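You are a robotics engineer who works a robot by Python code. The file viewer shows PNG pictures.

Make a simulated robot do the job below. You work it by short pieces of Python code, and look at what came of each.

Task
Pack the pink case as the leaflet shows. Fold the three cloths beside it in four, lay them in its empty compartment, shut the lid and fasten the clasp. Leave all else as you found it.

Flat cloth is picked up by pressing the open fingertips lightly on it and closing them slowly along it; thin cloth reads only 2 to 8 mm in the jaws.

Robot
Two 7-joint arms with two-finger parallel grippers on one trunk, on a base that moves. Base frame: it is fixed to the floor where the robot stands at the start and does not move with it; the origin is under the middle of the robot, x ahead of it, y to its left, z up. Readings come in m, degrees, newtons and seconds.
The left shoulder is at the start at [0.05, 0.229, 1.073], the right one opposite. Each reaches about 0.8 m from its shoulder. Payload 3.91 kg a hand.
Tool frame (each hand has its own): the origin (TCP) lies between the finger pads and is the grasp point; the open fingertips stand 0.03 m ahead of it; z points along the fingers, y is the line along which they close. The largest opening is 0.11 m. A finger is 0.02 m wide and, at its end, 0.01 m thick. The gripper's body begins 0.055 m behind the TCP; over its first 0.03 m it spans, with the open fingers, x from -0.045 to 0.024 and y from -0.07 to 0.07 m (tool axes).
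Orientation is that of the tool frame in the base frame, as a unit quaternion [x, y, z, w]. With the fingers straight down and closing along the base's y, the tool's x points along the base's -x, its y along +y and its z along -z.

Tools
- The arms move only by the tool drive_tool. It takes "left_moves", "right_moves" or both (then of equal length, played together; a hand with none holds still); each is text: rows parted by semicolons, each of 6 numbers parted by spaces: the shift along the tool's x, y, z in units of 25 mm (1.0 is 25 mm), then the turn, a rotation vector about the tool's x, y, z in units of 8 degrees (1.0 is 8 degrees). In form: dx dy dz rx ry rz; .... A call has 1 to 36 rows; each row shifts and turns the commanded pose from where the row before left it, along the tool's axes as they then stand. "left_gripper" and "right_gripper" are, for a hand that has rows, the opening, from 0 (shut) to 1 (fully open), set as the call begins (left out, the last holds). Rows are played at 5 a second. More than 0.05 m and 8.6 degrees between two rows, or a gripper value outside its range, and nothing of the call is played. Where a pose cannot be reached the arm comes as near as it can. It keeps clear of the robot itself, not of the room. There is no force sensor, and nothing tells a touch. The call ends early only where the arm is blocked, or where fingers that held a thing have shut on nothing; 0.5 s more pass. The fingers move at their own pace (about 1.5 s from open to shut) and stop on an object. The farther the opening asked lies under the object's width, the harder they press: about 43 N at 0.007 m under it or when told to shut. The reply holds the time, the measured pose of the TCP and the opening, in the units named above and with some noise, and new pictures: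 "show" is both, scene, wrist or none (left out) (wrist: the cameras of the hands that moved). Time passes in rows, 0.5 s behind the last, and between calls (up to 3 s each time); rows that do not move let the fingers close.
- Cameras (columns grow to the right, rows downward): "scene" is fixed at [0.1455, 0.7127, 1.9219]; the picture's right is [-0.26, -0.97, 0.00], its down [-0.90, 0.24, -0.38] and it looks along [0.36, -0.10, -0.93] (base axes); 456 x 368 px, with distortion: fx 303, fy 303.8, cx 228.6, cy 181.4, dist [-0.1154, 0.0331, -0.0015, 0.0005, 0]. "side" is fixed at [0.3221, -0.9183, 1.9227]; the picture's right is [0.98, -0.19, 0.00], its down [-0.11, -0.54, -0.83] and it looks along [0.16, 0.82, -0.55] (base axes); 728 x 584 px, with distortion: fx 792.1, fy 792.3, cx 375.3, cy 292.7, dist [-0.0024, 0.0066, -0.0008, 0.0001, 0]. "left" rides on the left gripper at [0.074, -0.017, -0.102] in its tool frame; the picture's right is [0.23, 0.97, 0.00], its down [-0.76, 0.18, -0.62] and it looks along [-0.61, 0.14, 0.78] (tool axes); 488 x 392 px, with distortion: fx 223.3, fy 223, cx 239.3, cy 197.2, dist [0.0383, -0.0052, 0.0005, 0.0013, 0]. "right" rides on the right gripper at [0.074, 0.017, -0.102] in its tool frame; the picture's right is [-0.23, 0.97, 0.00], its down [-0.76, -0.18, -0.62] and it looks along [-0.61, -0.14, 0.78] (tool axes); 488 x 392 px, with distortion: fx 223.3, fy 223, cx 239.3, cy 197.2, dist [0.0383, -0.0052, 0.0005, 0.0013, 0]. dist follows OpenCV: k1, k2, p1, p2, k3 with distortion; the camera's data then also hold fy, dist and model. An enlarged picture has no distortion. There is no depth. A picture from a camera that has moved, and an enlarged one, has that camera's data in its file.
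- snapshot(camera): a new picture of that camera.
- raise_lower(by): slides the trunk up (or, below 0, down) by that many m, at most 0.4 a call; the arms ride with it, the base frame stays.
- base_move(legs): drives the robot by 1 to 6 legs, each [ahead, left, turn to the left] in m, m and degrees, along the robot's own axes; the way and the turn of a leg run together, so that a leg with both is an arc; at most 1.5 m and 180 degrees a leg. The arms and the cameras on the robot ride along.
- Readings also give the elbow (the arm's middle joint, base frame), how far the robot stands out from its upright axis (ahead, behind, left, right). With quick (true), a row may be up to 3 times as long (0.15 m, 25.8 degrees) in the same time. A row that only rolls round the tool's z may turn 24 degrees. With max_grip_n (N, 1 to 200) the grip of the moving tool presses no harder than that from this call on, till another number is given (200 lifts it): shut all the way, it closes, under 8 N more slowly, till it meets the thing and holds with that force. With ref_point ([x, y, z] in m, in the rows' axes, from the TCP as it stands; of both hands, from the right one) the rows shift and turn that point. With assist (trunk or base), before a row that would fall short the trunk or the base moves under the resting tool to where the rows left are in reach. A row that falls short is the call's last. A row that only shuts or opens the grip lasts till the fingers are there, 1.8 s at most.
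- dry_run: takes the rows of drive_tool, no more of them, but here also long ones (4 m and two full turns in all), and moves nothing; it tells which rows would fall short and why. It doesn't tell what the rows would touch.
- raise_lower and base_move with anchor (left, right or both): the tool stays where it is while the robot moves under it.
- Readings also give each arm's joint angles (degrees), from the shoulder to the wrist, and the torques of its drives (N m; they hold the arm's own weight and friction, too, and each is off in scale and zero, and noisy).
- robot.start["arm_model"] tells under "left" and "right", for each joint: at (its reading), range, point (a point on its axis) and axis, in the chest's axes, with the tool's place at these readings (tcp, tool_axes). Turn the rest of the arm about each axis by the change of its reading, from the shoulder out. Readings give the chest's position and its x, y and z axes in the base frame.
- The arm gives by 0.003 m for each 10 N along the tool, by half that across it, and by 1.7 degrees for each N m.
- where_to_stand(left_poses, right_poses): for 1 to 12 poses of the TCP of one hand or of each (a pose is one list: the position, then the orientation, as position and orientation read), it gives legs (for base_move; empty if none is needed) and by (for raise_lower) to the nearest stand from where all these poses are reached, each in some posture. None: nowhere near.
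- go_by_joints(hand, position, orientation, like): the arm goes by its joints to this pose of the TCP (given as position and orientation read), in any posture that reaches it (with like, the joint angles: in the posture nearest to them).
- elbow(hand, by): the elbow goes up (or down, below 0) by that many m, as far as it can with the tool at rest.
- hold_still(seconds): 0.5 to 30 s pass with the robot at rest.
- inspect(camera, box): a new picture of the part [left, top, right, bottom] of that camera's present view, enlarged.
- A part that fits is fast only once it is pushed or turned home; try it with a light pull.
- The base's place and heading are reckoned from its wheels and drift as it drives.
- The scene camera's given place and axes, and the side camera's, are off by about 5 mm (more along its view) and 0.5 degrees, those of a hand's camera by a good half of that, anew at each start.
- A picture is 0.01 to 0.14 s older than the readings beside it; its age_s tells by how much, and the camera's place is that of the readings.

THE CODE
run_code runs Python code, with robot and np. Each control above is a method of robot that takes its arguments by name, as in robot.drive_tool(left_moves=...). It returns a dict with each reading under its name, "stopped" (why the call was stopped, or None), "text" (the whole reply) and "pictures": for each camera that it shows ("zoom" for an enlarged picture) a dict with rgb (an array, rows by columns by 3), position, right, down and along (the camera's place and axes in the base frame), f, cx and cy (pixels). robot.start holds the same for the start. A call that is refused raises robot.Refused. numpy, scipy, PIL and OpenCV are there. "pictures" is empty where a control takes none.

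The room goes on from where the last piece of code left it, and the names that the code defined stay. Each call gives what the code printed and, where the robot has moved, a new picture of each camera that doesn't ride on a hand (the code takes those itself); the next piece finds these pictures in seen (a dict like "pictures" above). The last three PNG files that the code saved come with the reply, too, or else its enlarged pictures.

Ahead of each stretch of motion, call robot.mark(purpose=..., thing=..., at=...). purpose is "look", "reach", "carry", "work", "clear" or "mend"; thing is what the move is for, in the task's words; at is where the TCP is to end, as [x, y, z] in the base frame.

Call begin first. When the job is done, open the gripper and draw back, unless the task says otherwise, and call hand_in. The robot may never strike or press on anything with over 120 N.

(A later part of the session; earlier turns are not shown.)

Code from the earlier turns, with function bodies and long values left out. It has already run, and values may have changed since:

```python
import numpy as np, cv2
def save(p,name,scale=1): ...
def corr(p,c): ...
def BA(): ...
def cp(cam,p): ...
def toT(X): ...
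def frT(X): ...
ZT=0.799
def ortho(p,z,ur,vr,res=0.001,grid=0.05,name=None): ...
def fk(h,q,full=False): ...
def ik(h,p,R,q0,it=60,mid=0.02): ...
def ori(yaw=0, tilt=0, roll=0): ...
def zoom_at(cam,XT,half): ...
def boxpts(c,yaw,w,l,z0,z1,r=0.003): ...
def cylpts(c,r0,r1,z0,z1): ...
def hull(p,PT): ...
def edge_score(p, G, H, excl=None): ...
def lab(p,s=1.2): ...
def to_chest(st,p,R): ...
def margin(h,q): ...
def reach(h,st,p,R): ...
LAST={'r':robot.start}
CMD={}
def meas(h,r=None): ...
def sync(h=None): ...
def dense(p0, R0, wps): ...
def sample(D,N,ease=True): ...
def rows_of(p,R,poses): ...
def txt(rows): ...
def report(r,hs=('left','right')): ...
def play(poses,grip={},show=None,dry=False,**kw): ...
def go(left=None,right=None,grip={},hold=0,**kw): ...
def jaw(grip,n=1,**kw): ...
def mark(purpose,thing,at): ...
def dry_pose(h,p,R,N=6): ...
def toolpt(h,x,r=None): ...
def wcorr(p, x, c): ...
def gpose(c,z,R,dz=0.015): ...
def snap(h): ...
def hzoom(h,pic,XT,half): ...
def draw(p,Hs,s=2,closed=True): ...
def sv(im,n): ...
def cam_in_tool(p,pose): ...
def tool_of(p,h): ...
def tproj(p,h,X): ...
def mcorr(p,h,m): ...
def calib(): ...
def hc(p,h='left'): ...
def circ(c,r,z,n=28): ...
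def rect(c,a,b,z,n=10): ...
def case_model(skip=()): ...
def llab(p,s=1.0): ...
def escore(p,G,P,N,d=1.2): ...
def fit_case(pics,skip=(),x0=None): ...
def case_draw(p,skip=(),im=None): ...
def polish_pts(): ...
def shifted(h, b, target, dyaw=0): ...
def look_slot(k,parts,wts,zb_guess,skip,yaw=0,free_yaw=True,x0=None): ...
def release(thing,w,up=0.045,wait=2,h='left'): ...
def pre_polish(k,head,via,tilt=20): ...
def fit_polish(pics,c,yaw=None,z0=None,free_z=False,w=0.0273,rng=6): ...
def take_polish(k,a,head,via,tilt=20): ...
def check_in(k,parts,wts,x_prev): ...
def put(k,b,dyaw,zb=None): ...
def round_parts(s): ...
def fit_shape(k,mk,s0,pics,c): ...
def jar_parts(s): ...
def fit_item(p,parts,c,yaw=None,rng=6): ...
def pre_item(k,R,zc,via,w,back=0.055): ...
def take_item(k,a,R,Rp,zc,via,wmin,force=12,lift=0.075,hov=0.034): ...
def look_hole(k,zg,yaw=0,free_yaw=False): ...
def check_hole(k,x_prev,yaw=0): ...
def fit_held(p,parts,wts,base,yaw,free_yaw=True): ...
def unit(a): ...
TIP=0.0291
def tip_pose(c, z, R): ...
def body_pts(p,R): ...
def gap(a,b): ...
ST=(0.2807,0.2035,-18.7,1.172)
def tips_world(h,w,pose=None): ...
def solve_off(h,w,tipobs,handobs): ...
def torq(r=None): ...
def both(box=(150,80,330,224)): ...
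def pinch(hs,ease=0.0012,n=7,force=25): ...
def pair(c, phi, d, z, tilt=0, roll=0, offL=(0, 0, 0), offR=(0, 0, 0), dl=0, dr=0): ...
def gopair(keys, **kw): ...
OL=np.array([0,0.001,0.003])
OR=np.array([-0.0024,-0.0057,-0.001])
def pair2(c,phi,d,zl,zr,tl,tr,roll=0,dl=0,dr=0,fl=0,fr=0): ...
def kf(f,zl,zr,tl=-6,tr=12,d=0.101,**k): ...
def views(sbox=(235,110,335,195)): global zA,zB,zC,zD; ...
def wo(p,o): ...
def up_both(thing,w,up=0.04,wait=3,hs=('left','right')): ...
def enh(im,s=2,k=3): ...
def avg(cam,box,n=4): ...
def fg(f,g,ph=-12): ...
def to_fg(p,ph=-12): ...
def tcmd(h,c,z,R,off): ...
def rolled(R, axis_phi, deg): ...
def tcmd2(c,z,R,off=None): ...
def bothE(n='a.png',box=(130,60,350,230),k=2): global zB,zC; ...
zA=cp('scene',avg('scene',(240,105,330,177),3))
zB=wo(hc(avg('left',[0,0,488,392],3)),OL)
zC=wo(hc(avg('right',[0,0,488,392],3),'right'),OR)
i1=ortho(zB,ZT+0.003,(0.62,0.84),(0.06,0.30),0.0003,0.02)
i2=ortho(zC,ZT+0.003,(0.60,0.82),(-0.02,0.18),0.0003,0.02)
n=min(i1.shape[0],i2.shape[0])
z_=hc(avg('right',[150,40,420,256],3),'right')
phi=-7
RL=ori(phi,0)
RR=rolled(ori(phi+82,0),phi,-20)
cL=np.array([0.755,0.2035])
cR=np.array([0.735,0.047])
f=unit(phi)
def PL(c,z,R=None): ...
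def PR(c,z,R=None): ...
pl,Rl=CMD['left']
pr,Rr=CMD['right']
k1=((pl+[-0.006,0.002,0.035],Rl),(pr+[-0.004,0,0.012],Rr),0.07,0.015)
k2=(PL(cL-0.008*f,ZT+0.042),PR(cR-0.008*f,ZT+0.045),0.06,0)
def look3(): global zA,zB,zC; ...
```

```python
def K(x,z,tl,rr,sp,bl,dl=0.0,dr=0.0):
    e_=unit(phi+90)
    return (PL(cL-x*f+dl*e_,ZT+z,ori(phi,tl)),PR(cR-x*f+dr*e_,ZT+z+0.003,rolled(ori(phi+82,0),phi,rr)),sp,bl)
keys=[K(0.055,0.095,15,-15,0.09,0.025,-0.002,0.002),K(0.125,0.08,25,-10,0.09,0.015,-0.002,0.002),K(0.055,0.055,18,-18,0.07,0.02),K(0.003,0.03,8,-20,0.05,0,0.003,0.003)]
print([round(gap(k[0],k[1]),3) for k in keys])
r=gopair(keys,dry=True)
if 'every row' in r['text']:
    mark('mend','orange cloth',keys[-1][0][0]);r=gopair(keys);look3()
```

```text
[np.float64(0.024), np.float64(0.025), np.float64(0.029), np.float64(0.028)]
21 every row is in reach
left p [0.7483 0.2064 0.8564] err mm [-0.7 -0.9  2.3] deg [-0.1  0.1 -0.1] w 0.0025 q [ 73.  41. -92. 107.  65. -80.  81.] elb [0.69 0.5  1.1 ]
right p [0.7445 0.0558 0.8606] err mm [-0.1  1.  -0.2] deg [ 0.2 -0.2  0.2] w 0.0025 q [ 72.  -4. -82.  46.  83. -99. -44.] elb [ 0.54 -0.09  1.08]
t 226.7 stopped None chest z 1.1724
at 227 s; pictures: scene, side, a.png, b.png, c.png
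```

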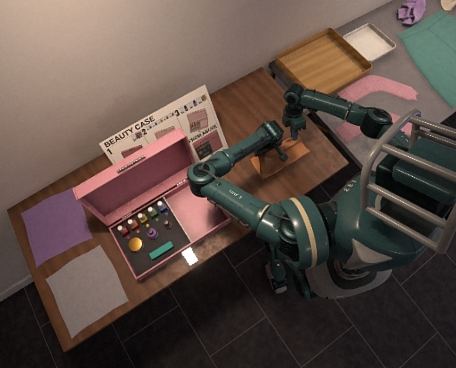

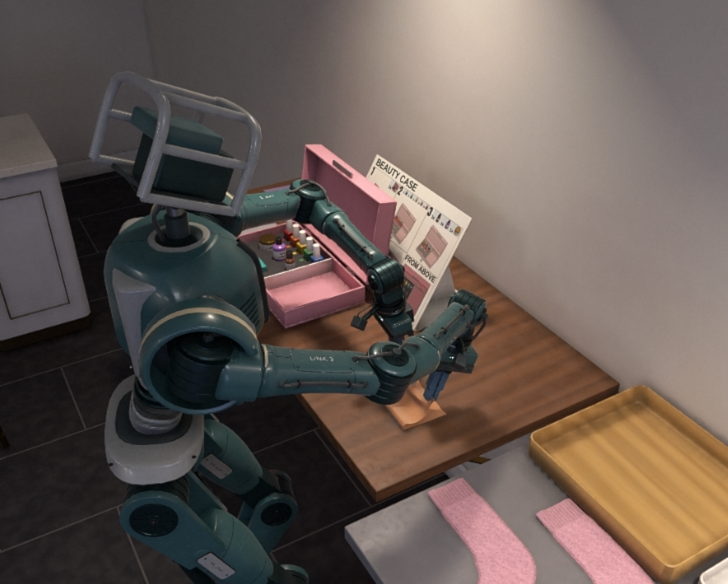

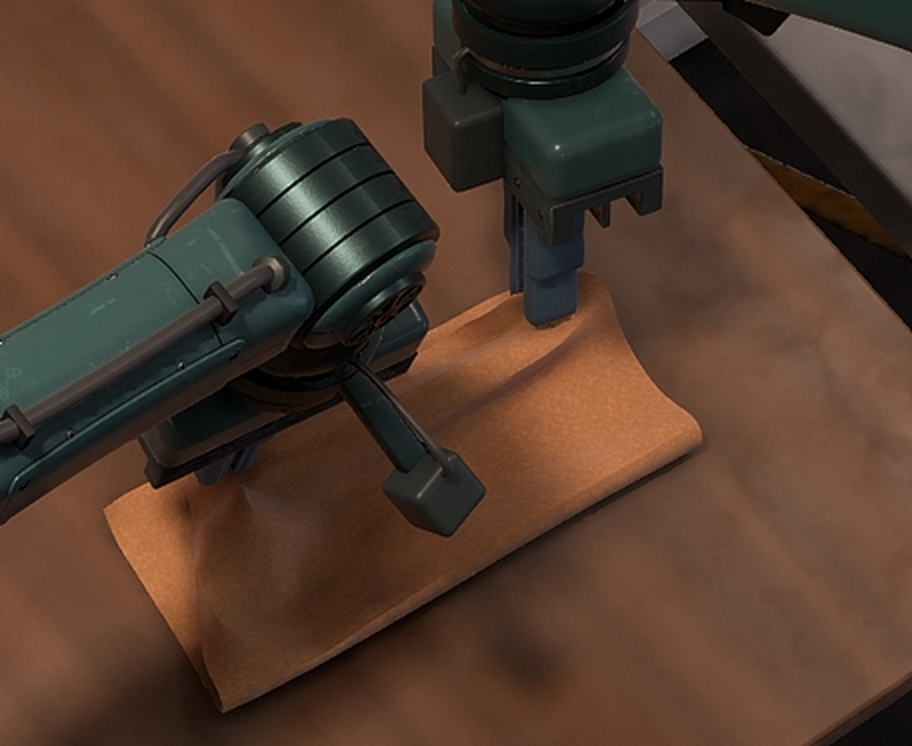

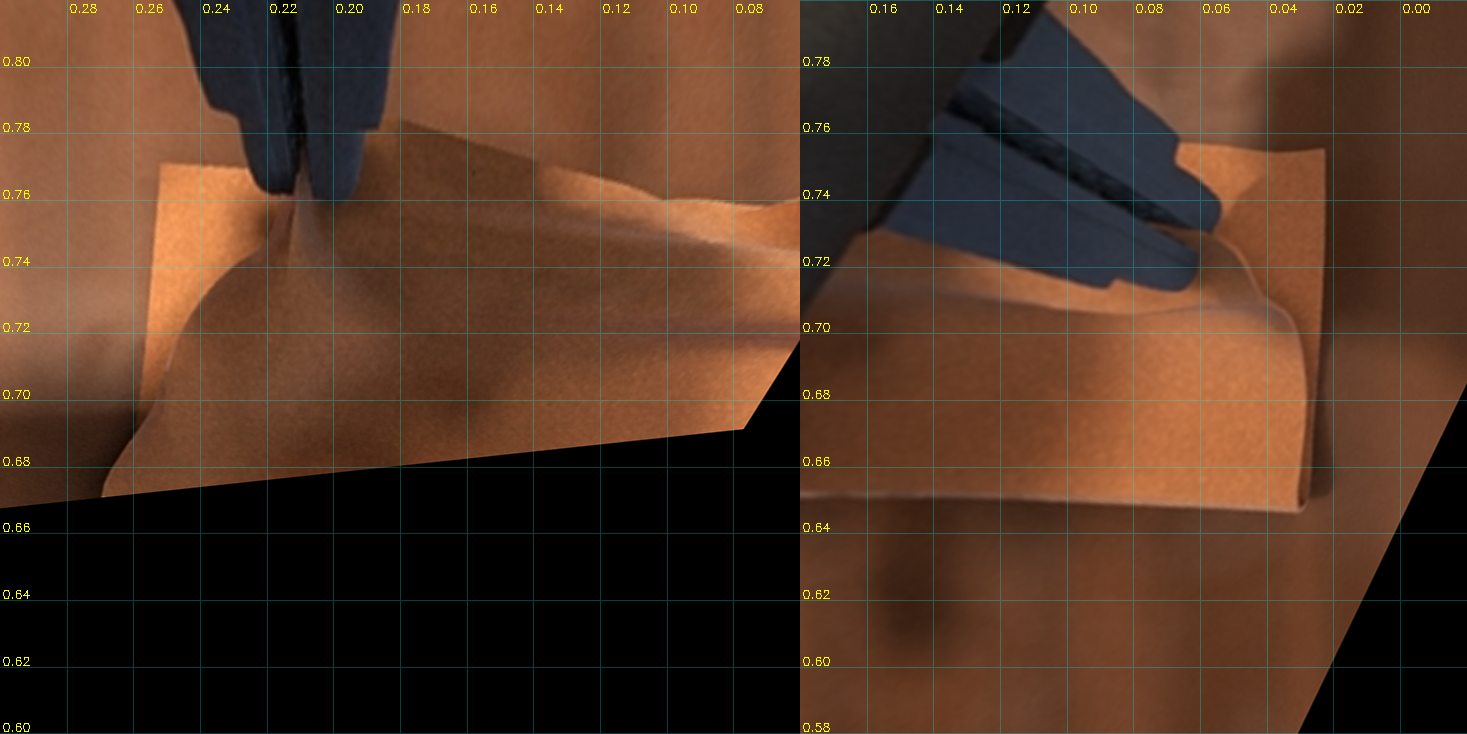

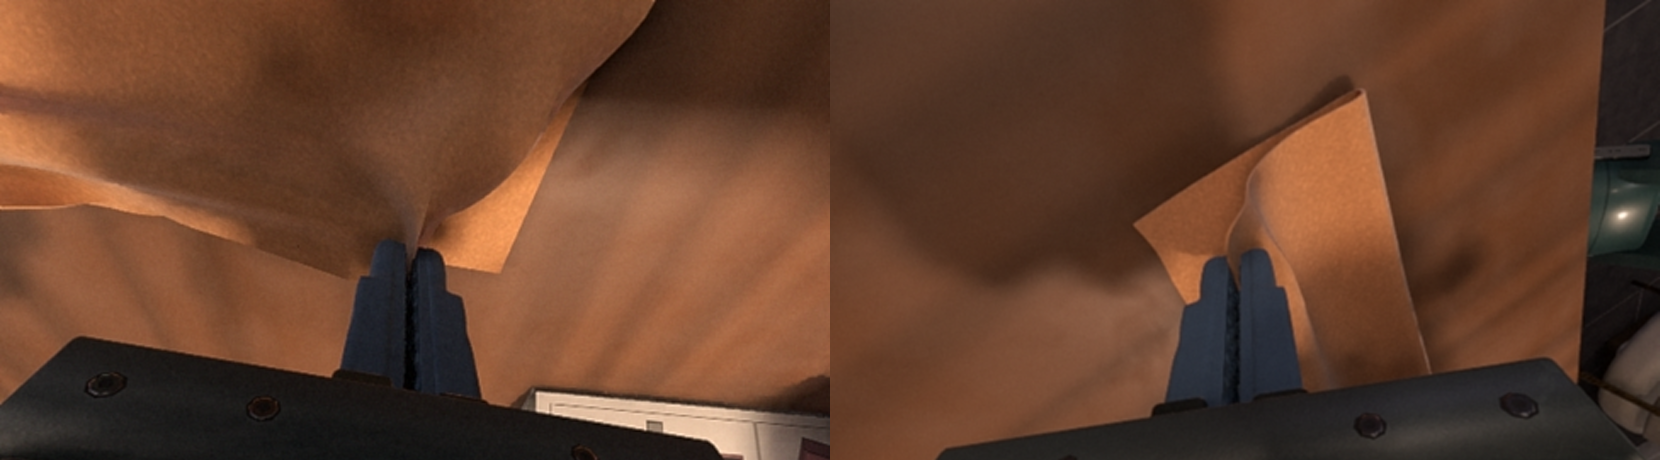

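```python
phi=-4;f=unit(phi);e_=unit(phi+90)
cR=np.array([0.748,0.043]);cL=np.array([0.758,0.200])
RR=rolled(ori(phi+82,0),phi,-24)
k=[(PL(cL+0.002*f,ZT+0.03,ori(phi,0)),PR(cR+0.004*f,ZT+0.02,RR),0.04,0.004),(PL(cL,ZT+0.028,ori(phi,0)),PR(cR,ZT+0.010,RR),0.04,0)]
print([gap(a[0],a[1]) for a in k])
mark('mend','orange cloth',k[-1][1][0]);r=gopair(k)
p,R=CMD['right']
t1=p-0.03*R[:,2]+np.r_[0.004*f,0];t2=t1+[0.0,-0.06,0.04]
mark('clear','orange cloth',t2)
D=dense(p,R,[(t1,R,0.08,0.012),(t2,rolled(ori(phi+82,0),phi,-5),0.12)])
r=play({'right':[CMD['right']]*2+sample(D,6)},{'right':0.014})
look3()
```

```text
[np.float64(0.02765095596407644), np.float64(0.027613669144901497)]
left p [0.7577 0.1994 0.8535] err mm [-0.9 -0.6  2.4] deg [-0.4 -0.  -0.1] w 0.0025 q [ 72.  38. -90.  98.  74. -81.  76.] elb [0.69 0.49 1.09]
right p [0.7605 0.0486 0.8377] err mm [-1.7  0.7  0.6] deg [ 0.1 -0.4 -0.1] w 0.0025 q [ 72. -18. -83.  14.  81. -99. -64.] elb [ 0.55 -0.01  1.09]
t 228.3 stopped None chest z 1.1724
right p [0.7606 0.0483 0.8377] err mm [-17.8  61.6 -66.8] deg [ 1.4 18.6 -0.1] w 0.0136 q [ 72. -18. -83.  14.  81. -99. -64.] elb [ 0.55 -0.01  1.09]
t 229.3 stopped None chest z 1.1724
at 229 s; pictures: scene, side, a.png, b.png, c.png
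```

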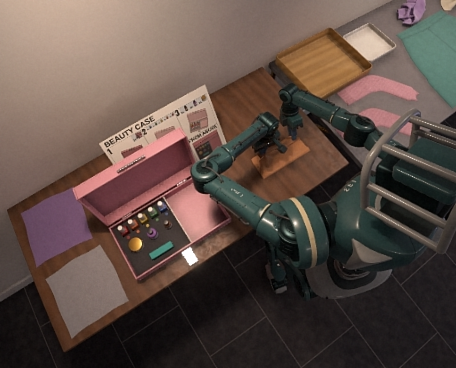

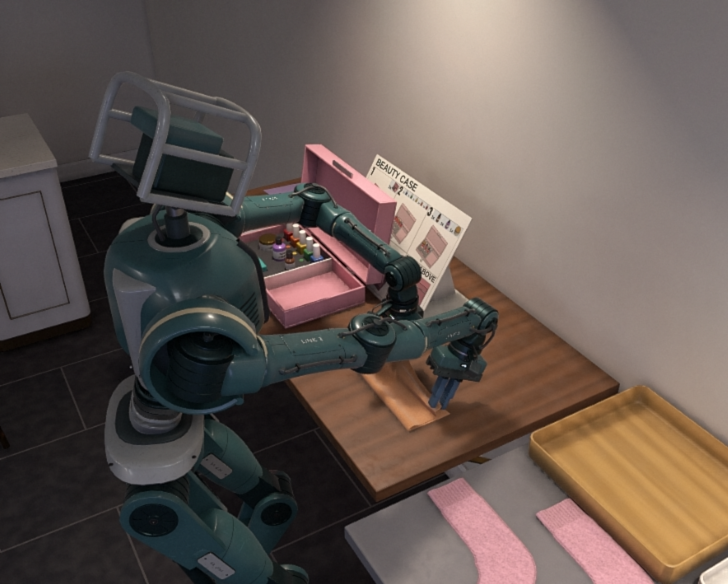

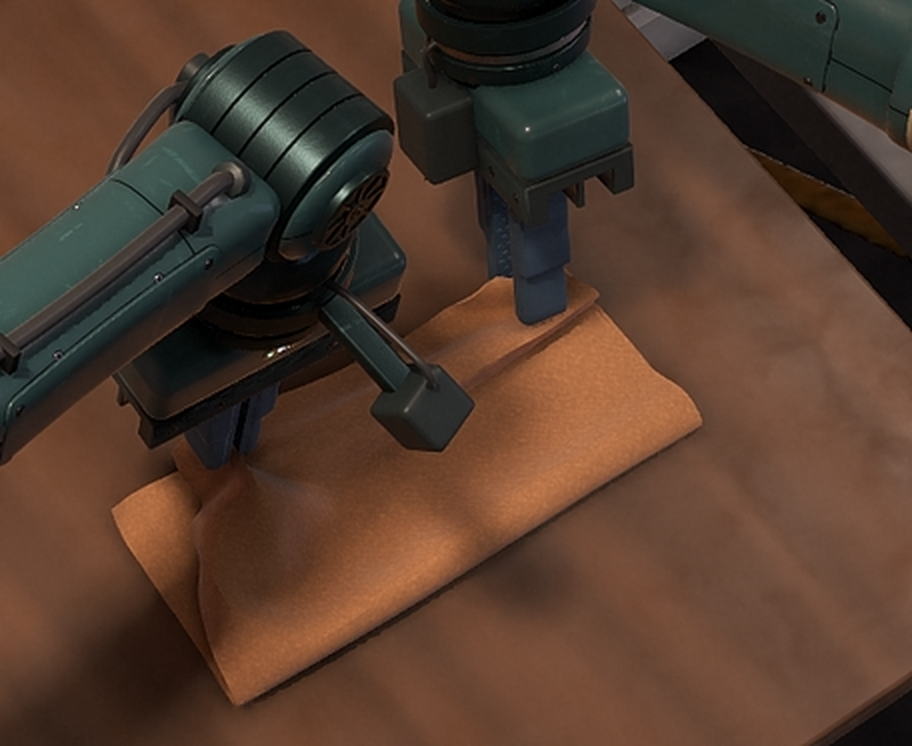

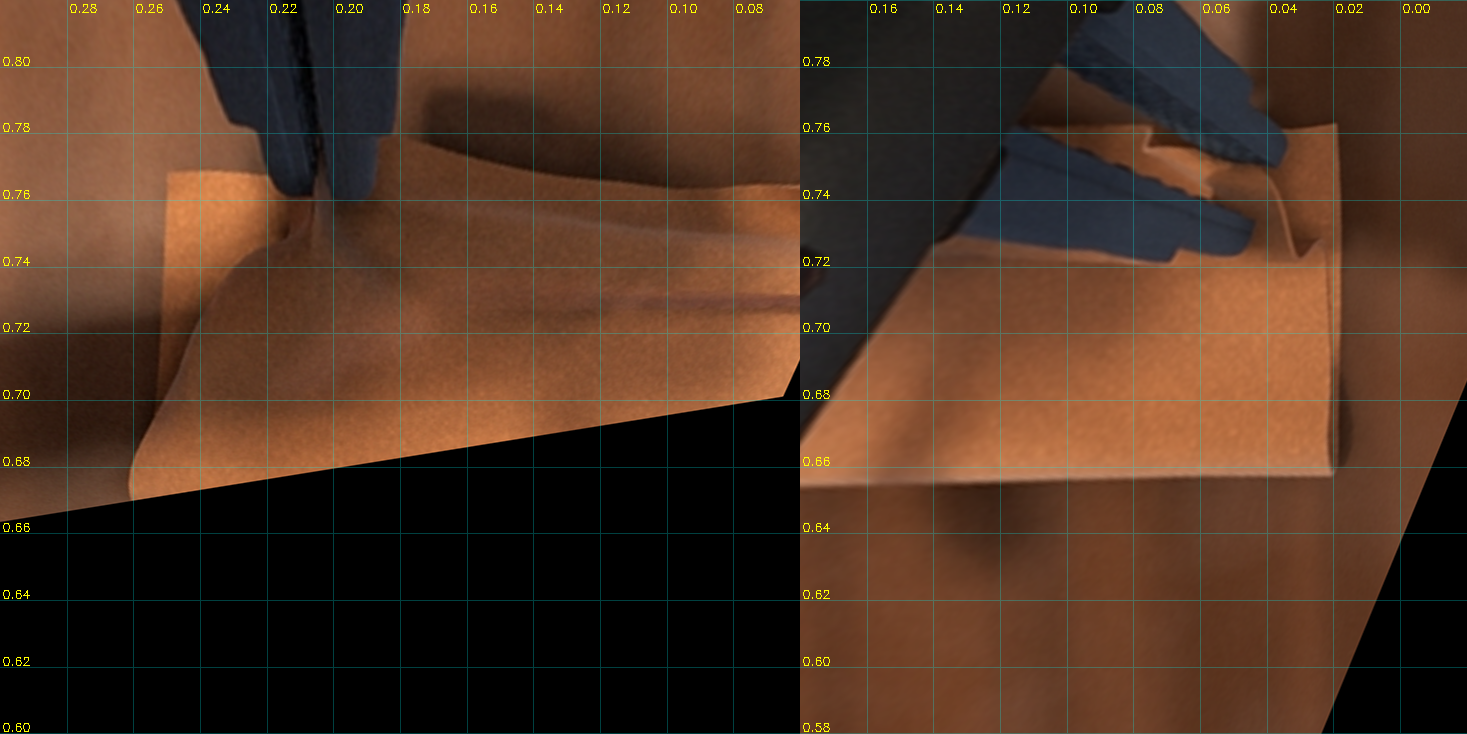

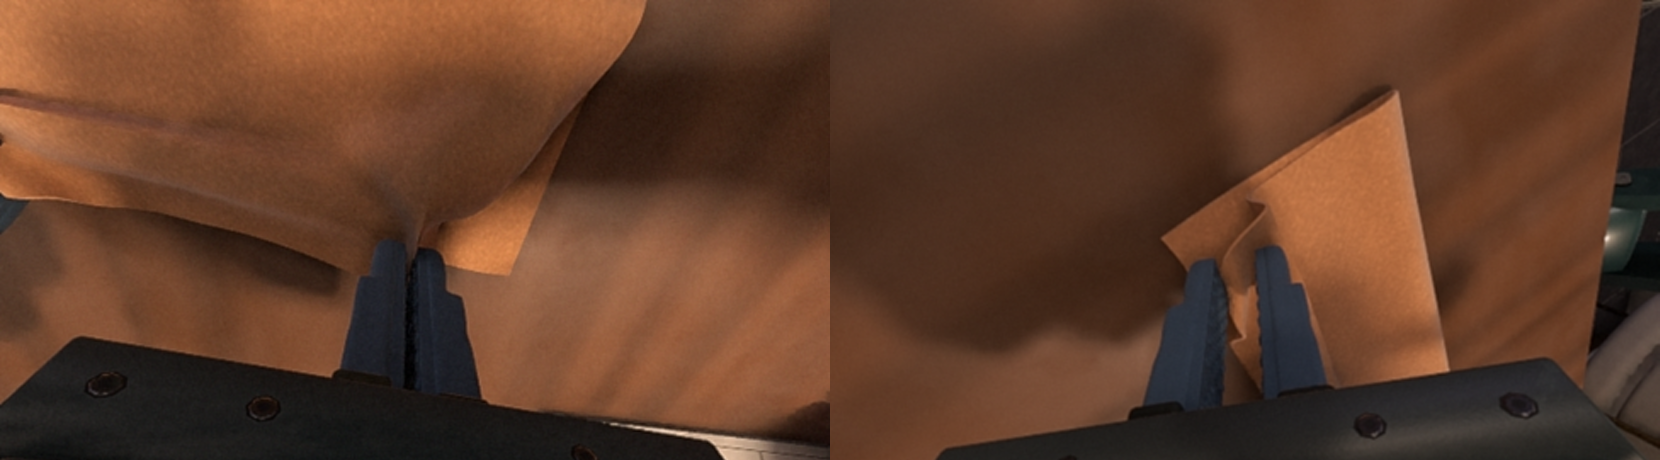

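```python
print(LAST['r']['text'])
z_=hc(avg('right',[180,70,320,182],3),'right');sv(enh(z_['rgb'],1.3,2),'a.png')
zD=cp('side',avg('side',[350,335,490,447],2));save(zD,'b.png',1.4)
```

```text
t: 229.3
left_position: [0.6526, 0.4346, 0.8533]
left_orientation: [-0.129, 0.992, -0.002, 0.001]
left_grip_width: 0.0025
left_joint angles: [72.2, 38.2, -89.9, 98.5, 74.4, -81.1, 76.5]
left_joint torques: [11.4, -0.04, 6.2, 2.39, 0.06, -0.03, -0.04]
left_elbow: [0.4951, 0.687, 1.0939]
right_position: [0.7039, 0.2921, 0.8377]
right_orientation: [0.732, -0.65, -0.114, 0.17]
right_grip_width: 0.0136
right_joint angles: [72.2, -18.2, -83.3, 14.4, 81.3, -99.2, -63.9]
right_joint torques: [15.37, -2.02, 2.29, 2.42, 0.17, -0.39, -0.07]
right_elbow: [0.5239, 0.1681, 1.086]
right hand out of reach, approached as far as the arm can: row 3 (row 3: the arm is stretched; short by 0.01 m and 0.0 degrees)
right joints allow a turn about the tool's z of: [240.0, -110.0]
trunk travel left (down, up): [-0.392, 0.111]
robot x, y, heading: [0.1995, 0.2785, -0.1]
stands out: [0.64, 0.3, 0.47, 0.3]
chest position: [0.1994, 0.2829, 1.1724]
chest axes: [[1.0, -0.0035, 0.0], [0.0035, 1.0, 0.0], [0.0, 0.0, 1.0]]
at 229 s; pictures: a.png, b.png
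```

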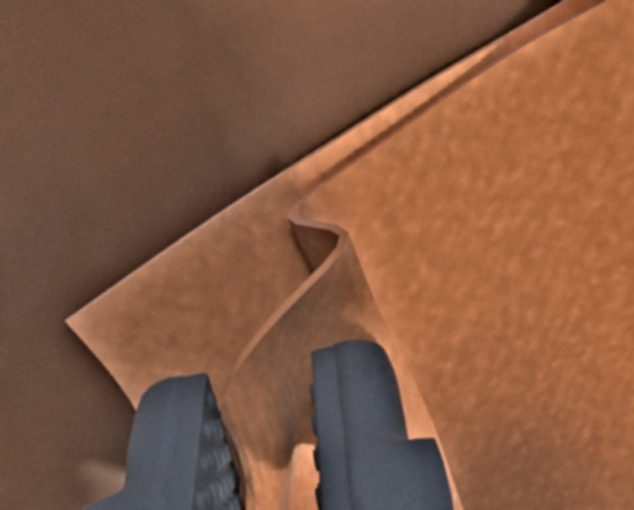

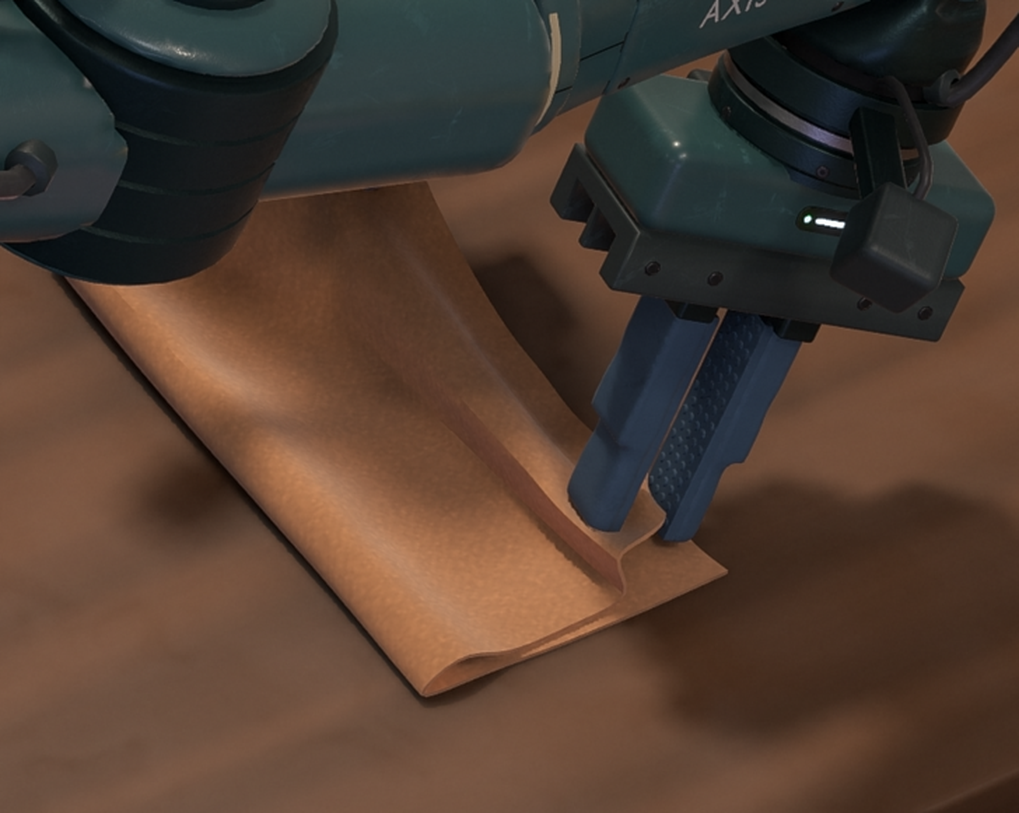

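```python
sync('right')
p,R=CMD['right'];tip=p+TIP*R[:,2]
R1=rolled(ori(phi+86,0),phi,-15);R2=ori(phi+90,0)
w1=(tip+[0.002,-0.002,0.02]-TIP*R1[:,2],R1,0.07,0.008);w2=(tip+[-0.015,-0.055,0.05]-TIP*R2[:,2],R2,0.1)
r=go(right=[w1,w2],dry=True)
mark('clear','orange cloth',w2[0]);r=go(right=[w1,w2])
zD=cp('side',avg('side',[335,320,475,432],2));save(zD,'a.png',1.4)
zC=wo(hc(avg('right',[100,60,400,300],3),'right'),OR);sv(enh(zC['rgb'],1.3,2),'b.png')
zA=cp('scene',avg('scene',(240,110,330,182),3));save(zA,'c.png',2)
```

```text
6 every row is in reach
right p [ 0.7344 -0.0057  0.8907] err mm [0.5 0.1 0.6] deg [-0.1  0.2  0.3] w 0.0136 q [ 72.  17. -81.  80.  73. -91. -44.] elb [ 0.5  -0.19  1.08]
t 231.0 stopped None chest z 1.1724
at 231 s; pictures: scene, side, a.png, b.png, c.png
```

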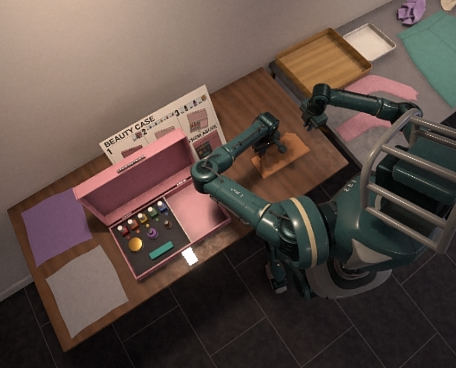

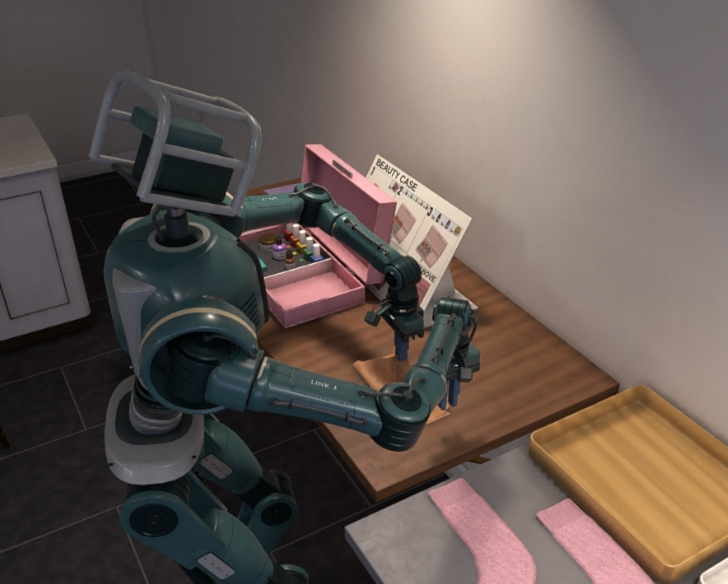

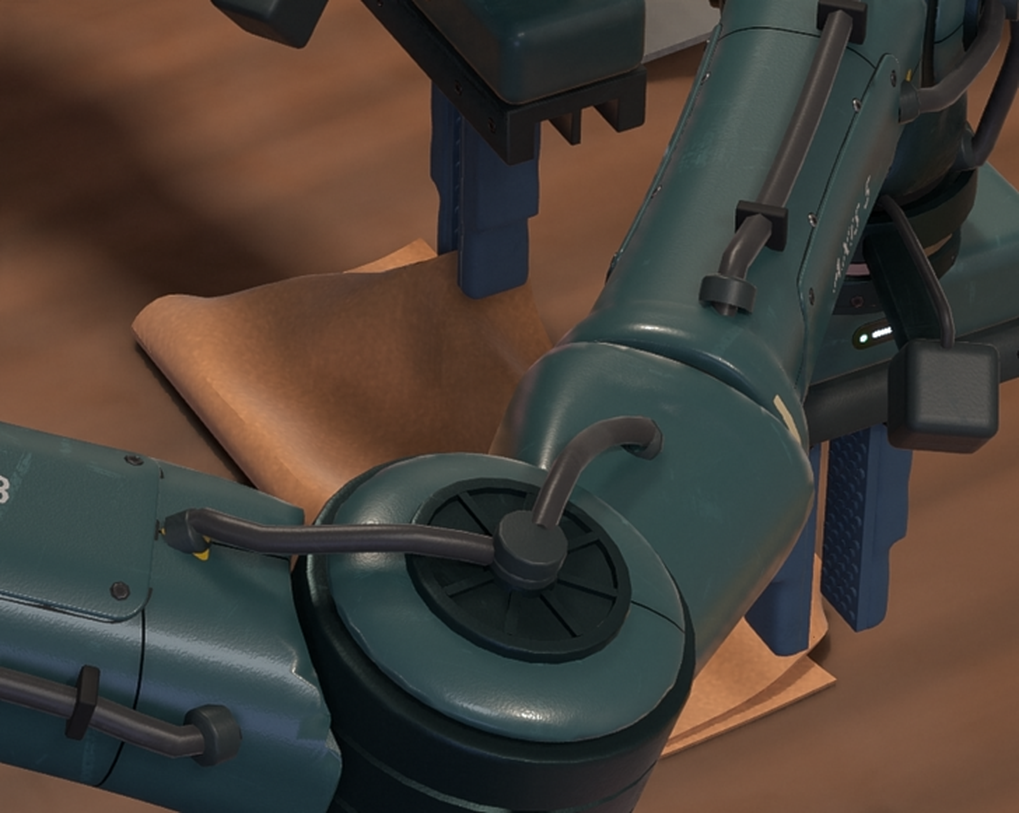

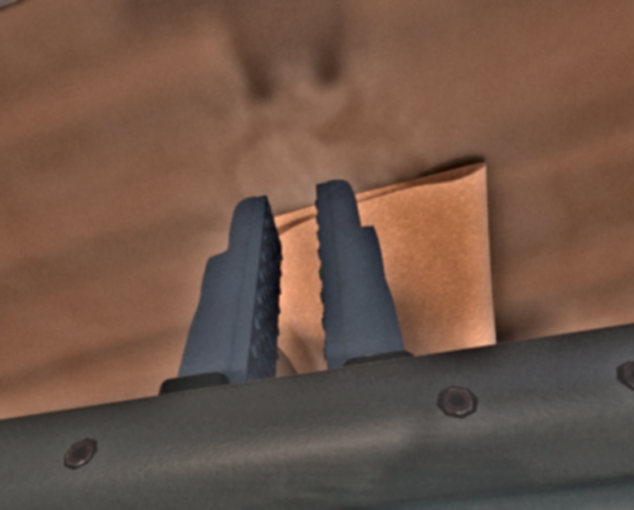

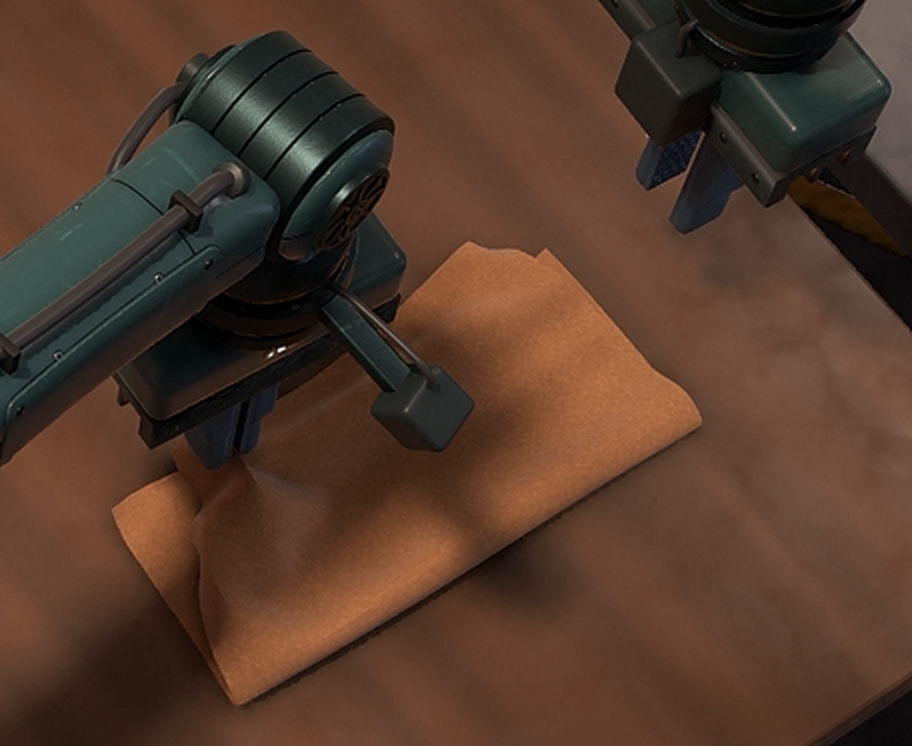

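```python
phi=-2;f=unit(phi);e_=unit(phi+90)
cL=np.array([0.757,0.199])
Ra=rolled(ori(phi,0),phi+90,25);Rb=rolled(ori(phi,0),phi+90,20);Rc_=ori(phi,0)
k=[(*PL(cL+0.006*e_,ZT+0.03,Ra),0.05,0.004),(*PL(cL,ZT+0.012,Rb),0.04,0.002),(*PL(cL-0.001*e_,ZT+0.0075,Rc_),0.03)]
print([gap(a[:2],CMD['right']) for a in k]);r=go(left=k,dry=True)
mark('mend','orange cloth',k[-1][0]);r=go(left=k)
zB=wo(hc(avg('left',[130,50,370,242],3)),OL);sv(enh(zB['rgb'],1.3,2),'a.png')
zA=cp('scene',avg('scene',(240,110,330,182),3));save(zA,'b.png',2)
```

```text
[np.float64(0.027018966153683883), np.float64(0.03709259779207058), np.float64(0.08940026285228772)]
10 every row is in reach
left p [0.7572 0.1973 0.8333] err mm [-0.3 -0.7  2.7] deg [-0.2 -0.3 -0.2] w 0.0025 q [ 71.  37. -91.  97.  73. -79.  78.] elb [0.69 0.48 1.09]
t 233.6 stopped None chest z 1.1725
at 234 s; pictures: scene, side, a.png, b.png
```

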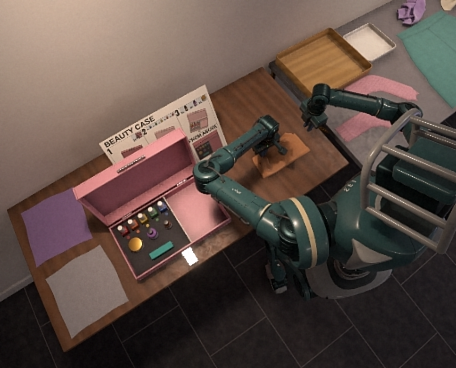

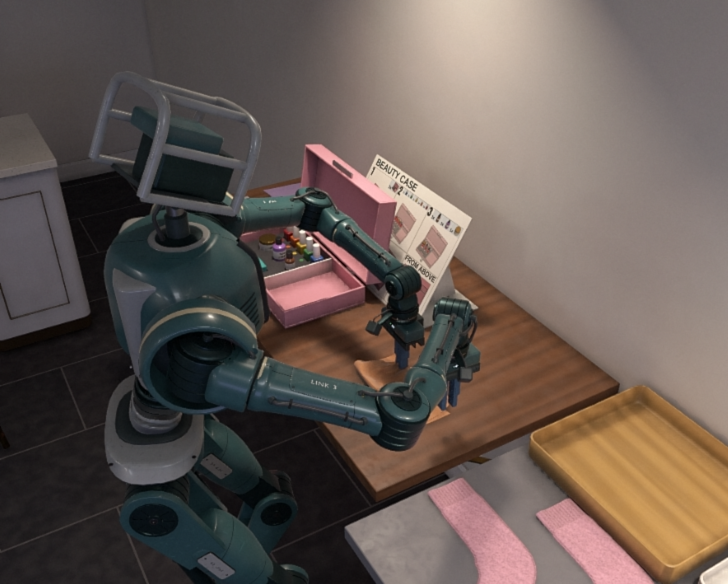

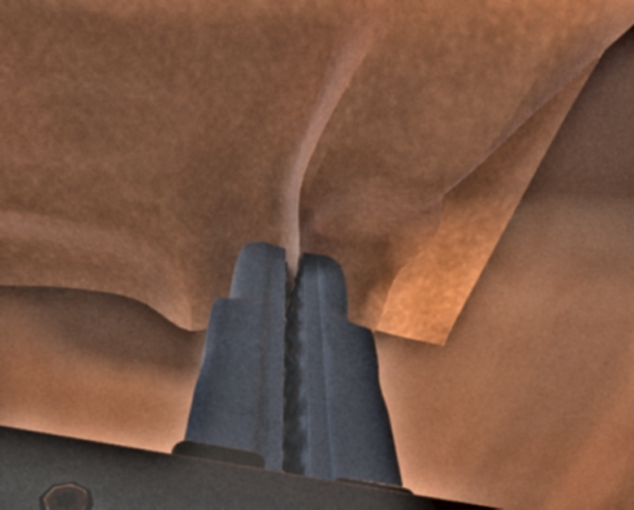

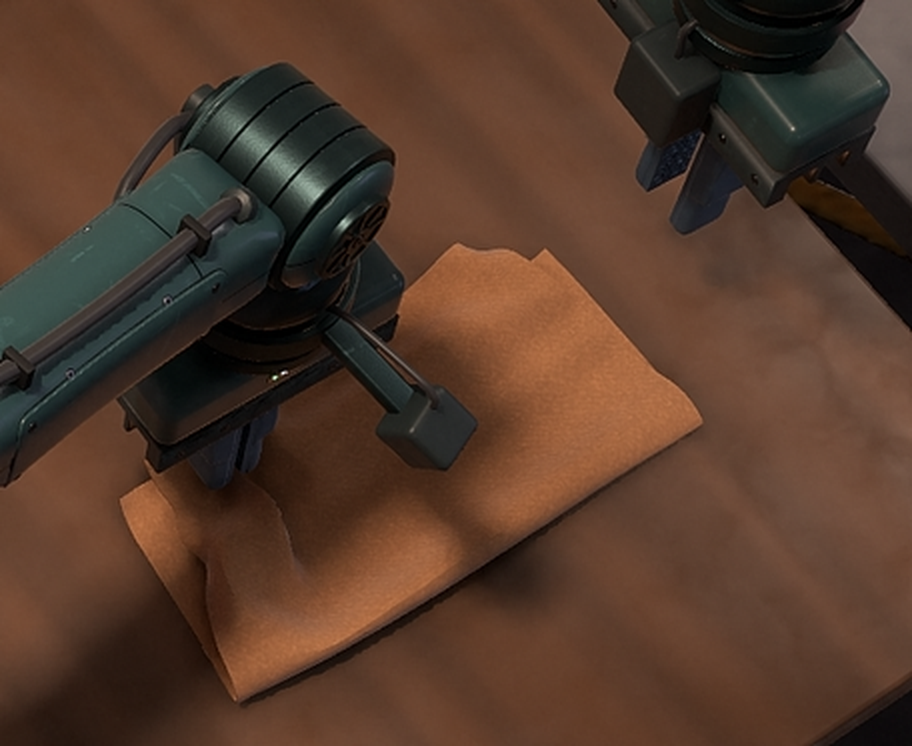

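```python
p,R=CMD['left'];p0=p+[0,0,-0.0015]
mark('work','orange cloth',p0+np.r_[0.021*e_,0])
P=[(p0+np.r_[t*e_,0],R) for t in(0.009,0.017,0.021,0.021)]
r=play({'left':P},{'left':0.046})
p=CMD['left'][0];t=p+[0,0,0.06];mark('clear','orange cloth',t)
r=go(left=[(t,R,0.12)])
zB=wo(hc(avg('left',[0,0,488,392],3)),OL);sv(enh(zB['rgb'],1.3,2),'a.png')
zA=cp('scene',avg('scene',(240,110,330,182),3));save(zA,'b.png',2)
sv(ortho(zA,ZT+0.005,(0.60,0.84),(-0.02,0.30),0.0004,0.02),'c.png')
```

```text
left p [0.758  0.2187 0.831 ] err mm [-0.3 -0.3  1.9] deg [-0.2 -0.3 -0.3] w 0.0453 q [ 70.  41. -91.  99.  72. -78.  77.] elb [0.68 0.5  1.09]
t 234.5 stopped None chest z 1.1725
left p [0.7576 0.2186 0.8912] err mm [-0.7 -0.4  2.1] deg [-0.2 -0.2 -0.1] w 0.0453 q [ 76.  42. -89. 103.  78. -84.  78.] elb [0.69 0.51 1.11]
t 235.6 stopped None chest z 1.1723
at 236 s; pictures: scene, side, a.png, b.png, c.png
```

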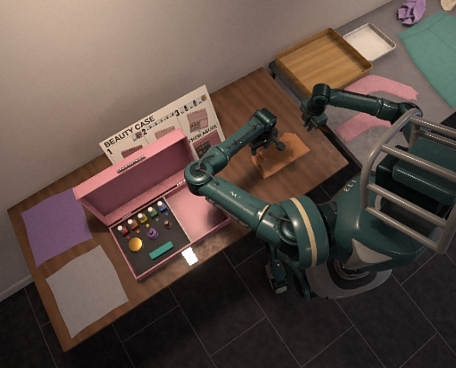

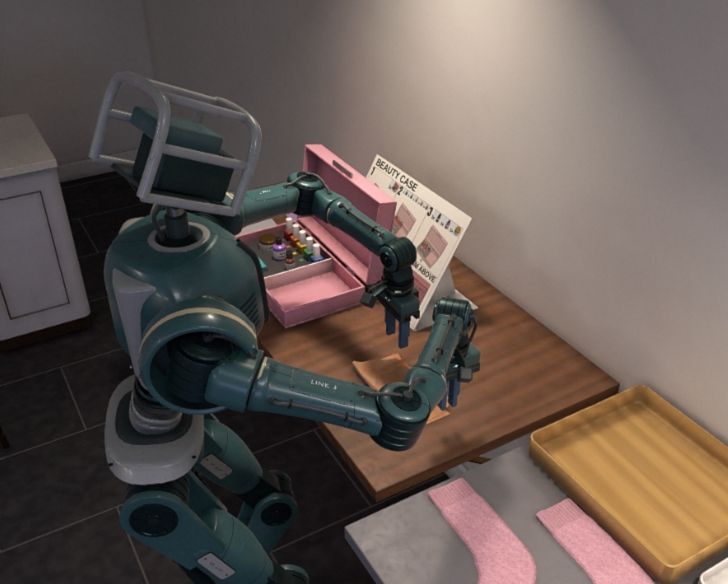

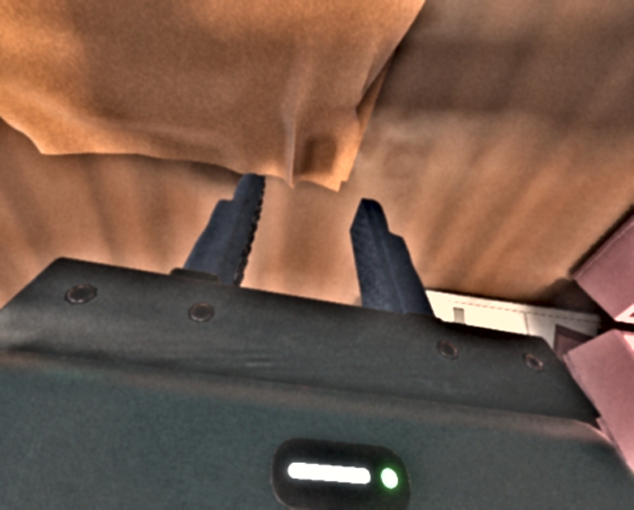

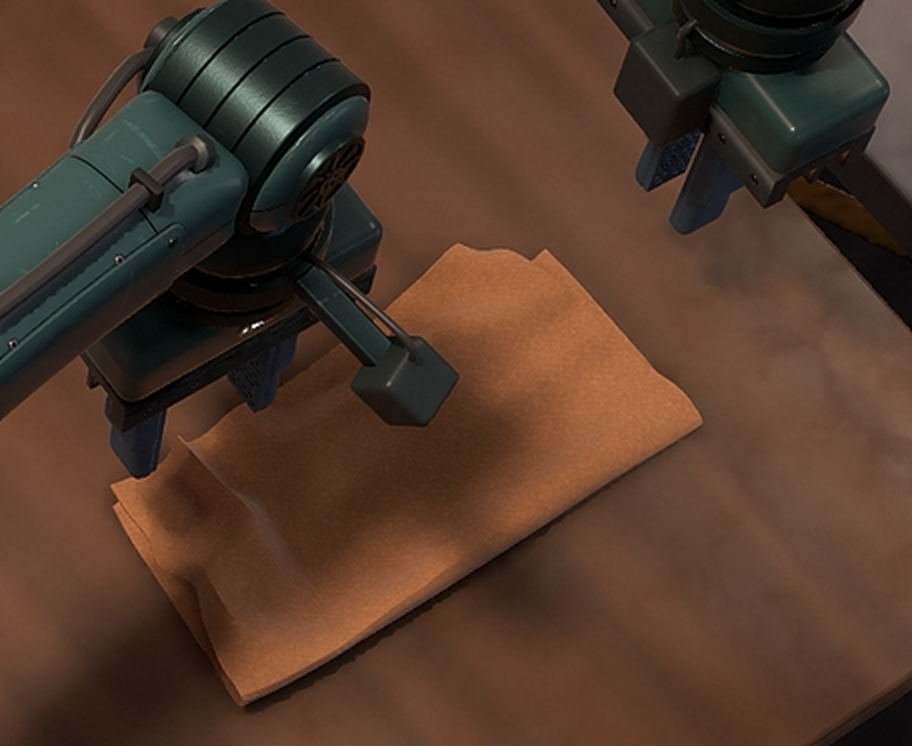

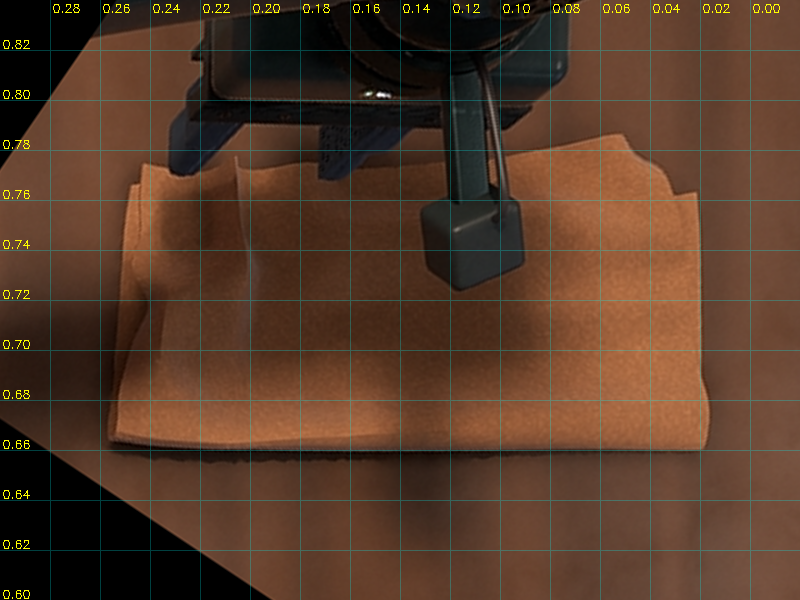

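```python
RL=ori(0,0);cL=np.array([0.713,0.137])
h1=PL(cL,ZT+0.028)[0]
pk=np.array([0.56,-0.10,0.99])
mark('reach','orange cloth',PL(cL,ZT+0.005)[0])
L=[(h1+[0.004,0.008,0.02],RL,0.14,0.015),(h1,RL,0.08)];Rw=[(CMD['right'][0]+[-0.03,-0.04,0.05],ori(70,0),0.2,0.03),(pk,ori(35,0),0.2)]
r=go(left=L,right=Rw,dry=True)
r=go(left=L,right=Rw,grip={'left':0.05})
zB=wo(hc(avg('left',[0,0,488,392],3)),OL);sv(ortho(zB,ZT+0.005,(0.62,0.80),(0.0,0.28),0.0003,0.02),'a.png')
```

```text
9 every row is in reach
left p [0.7122 0.1365 0.853 ] err mm [-1.4 -0.5  1.9] deg [-0.  -0.2 -0.1] w 0.0504 q [ 72.  28. -91.  98.  73. -83.  91.] elb [0.7  0.43 1.09]
right p [ 0.561  -0.1003  0.9909] err mm [ 1.  -0.3  0.9] deg [0.1 0.1 0.4] w 0.0136 q [  71.   52.  -67.  125.   85. -103.   16.] elb [ 0.36 -0.31  1.11]
t 237.9 stopped None chest z 1.1731
at 238 s; pictures: scene, side, a.png
```

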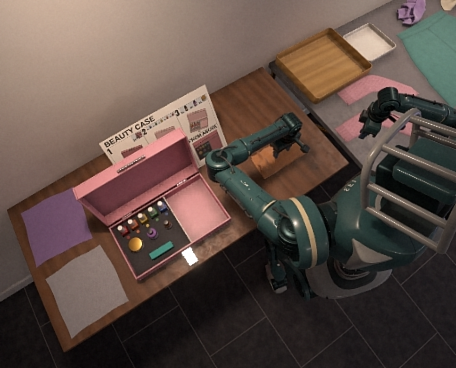

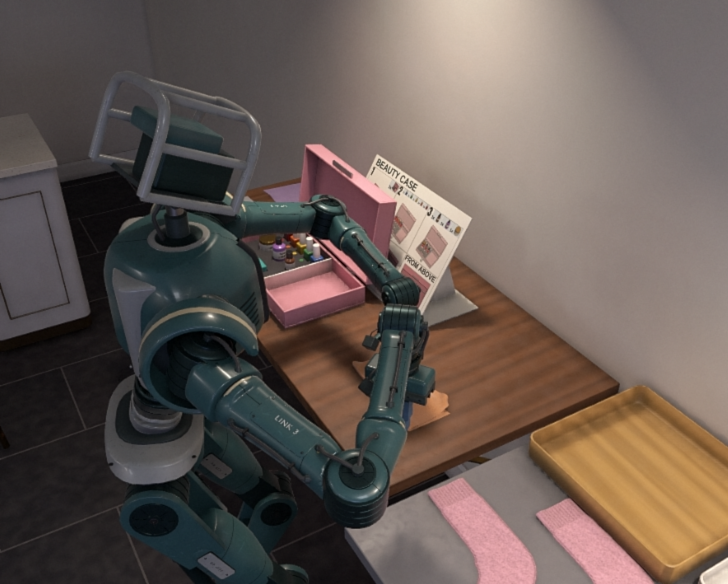

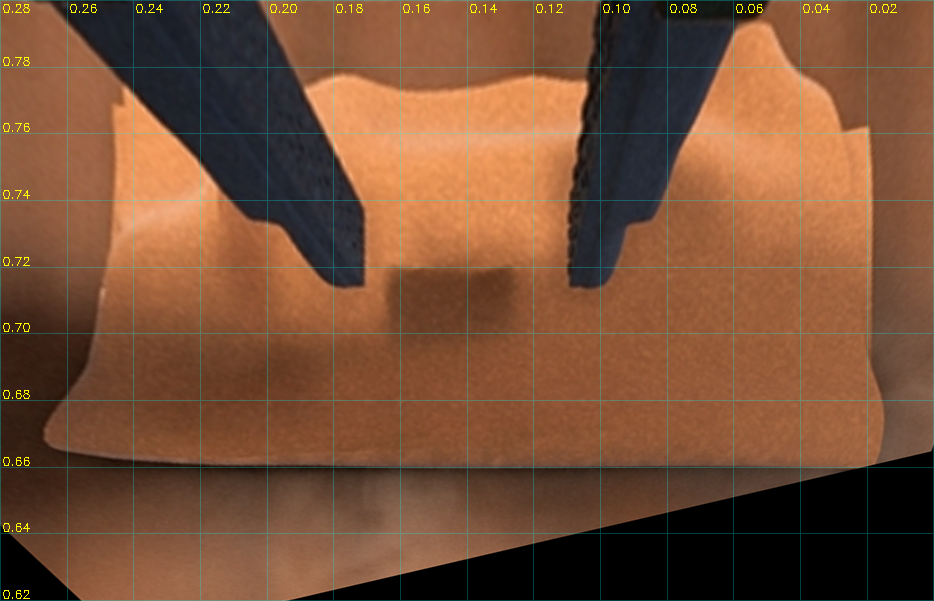

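```python
t=np.array([CMD['left'][0][0],CMD['left'][0][1]-0.0015,0.8252])
r=go(left=[(t+[0,0,0.008],RL,0.07),(t,RL,0.03)])
print(meas('left')[0]-CMD['left'][0])
```

```text
left p [0.7128 0.1356 0.8282] err mm [-0.8  0.1  3. ] deg [-0.  -0.2 -0.1] w 0.0504 q [ 70.  27. -92.  96.  70. -81.  90.] elb [0.7  0.43 1.07]
t 238.9 stopped None chest z 1.1732
[-0.0008  0.0001  0.003 ]
at 239 s; pictures: scene, side
```

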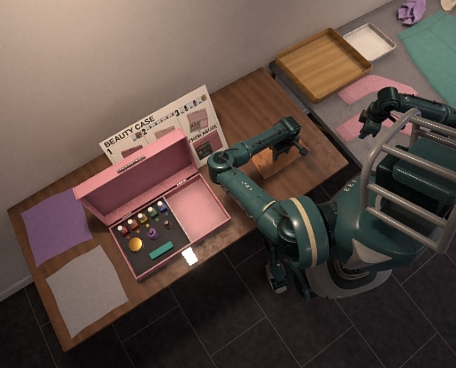

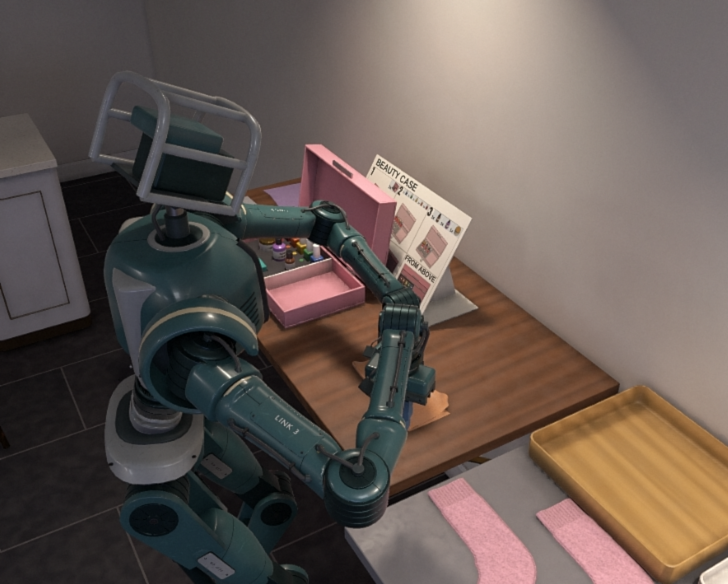

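```python
CMDp=CMD['left']
r=play({'left':[(CMDp[0]+[0,0,-0.0007],CMDp[1])]})
r=jaw({'left':0},max_grip_n=7.5)
r=jaw({'left':0},max_grip_n=25)
zB=wo(hc(avg('left',[0,0,488,392],3)),OL);sv(enh(zB['rgb'],1.3,2),'a.png')
zA=cp('scene',avg('scene',(240,115,325,183),3));save(zA,'b.png',2)
zD=cp('side',avg('side',[335,335,475,447],2));save(zD,'c.png',1.4)
```

```text
left p [0.7129 0.1356 0.828 ] err mm [-0.7  0.1  3.5] deg [-0.2 -0.2 -0.1] w 0.0504 q [ 70.  27. -92.  96.  70. -80.  90.] elb [0.7  0.43 1.07]
t 239.2 stopped None chest z 1.1731
left p [0.7128 0.1355 0.828 ] err mm [-0.8  0.   3.5] deg [-0.2 -0.2 -0.1] w 0.0113 q [ 70.  27. -92.  96.  70. -80.  90.] elb [0.7  0.43 1.07]
t 242.4 stopped None chest z 1.1731
left p [0.7127 0.1355 0.8281] err mm [-0.9  0.   3.6] deg [-0.2 -0.2 -0.1] w 0.0032 q [ 70.  27. -92.  96.  70. -80.  90.] elb [0.7  0.43 1.07]
t 242.9 stopped None chest z 1.1732
at 243 s; pictures: scene, side, a.png, b.png, c.png
```

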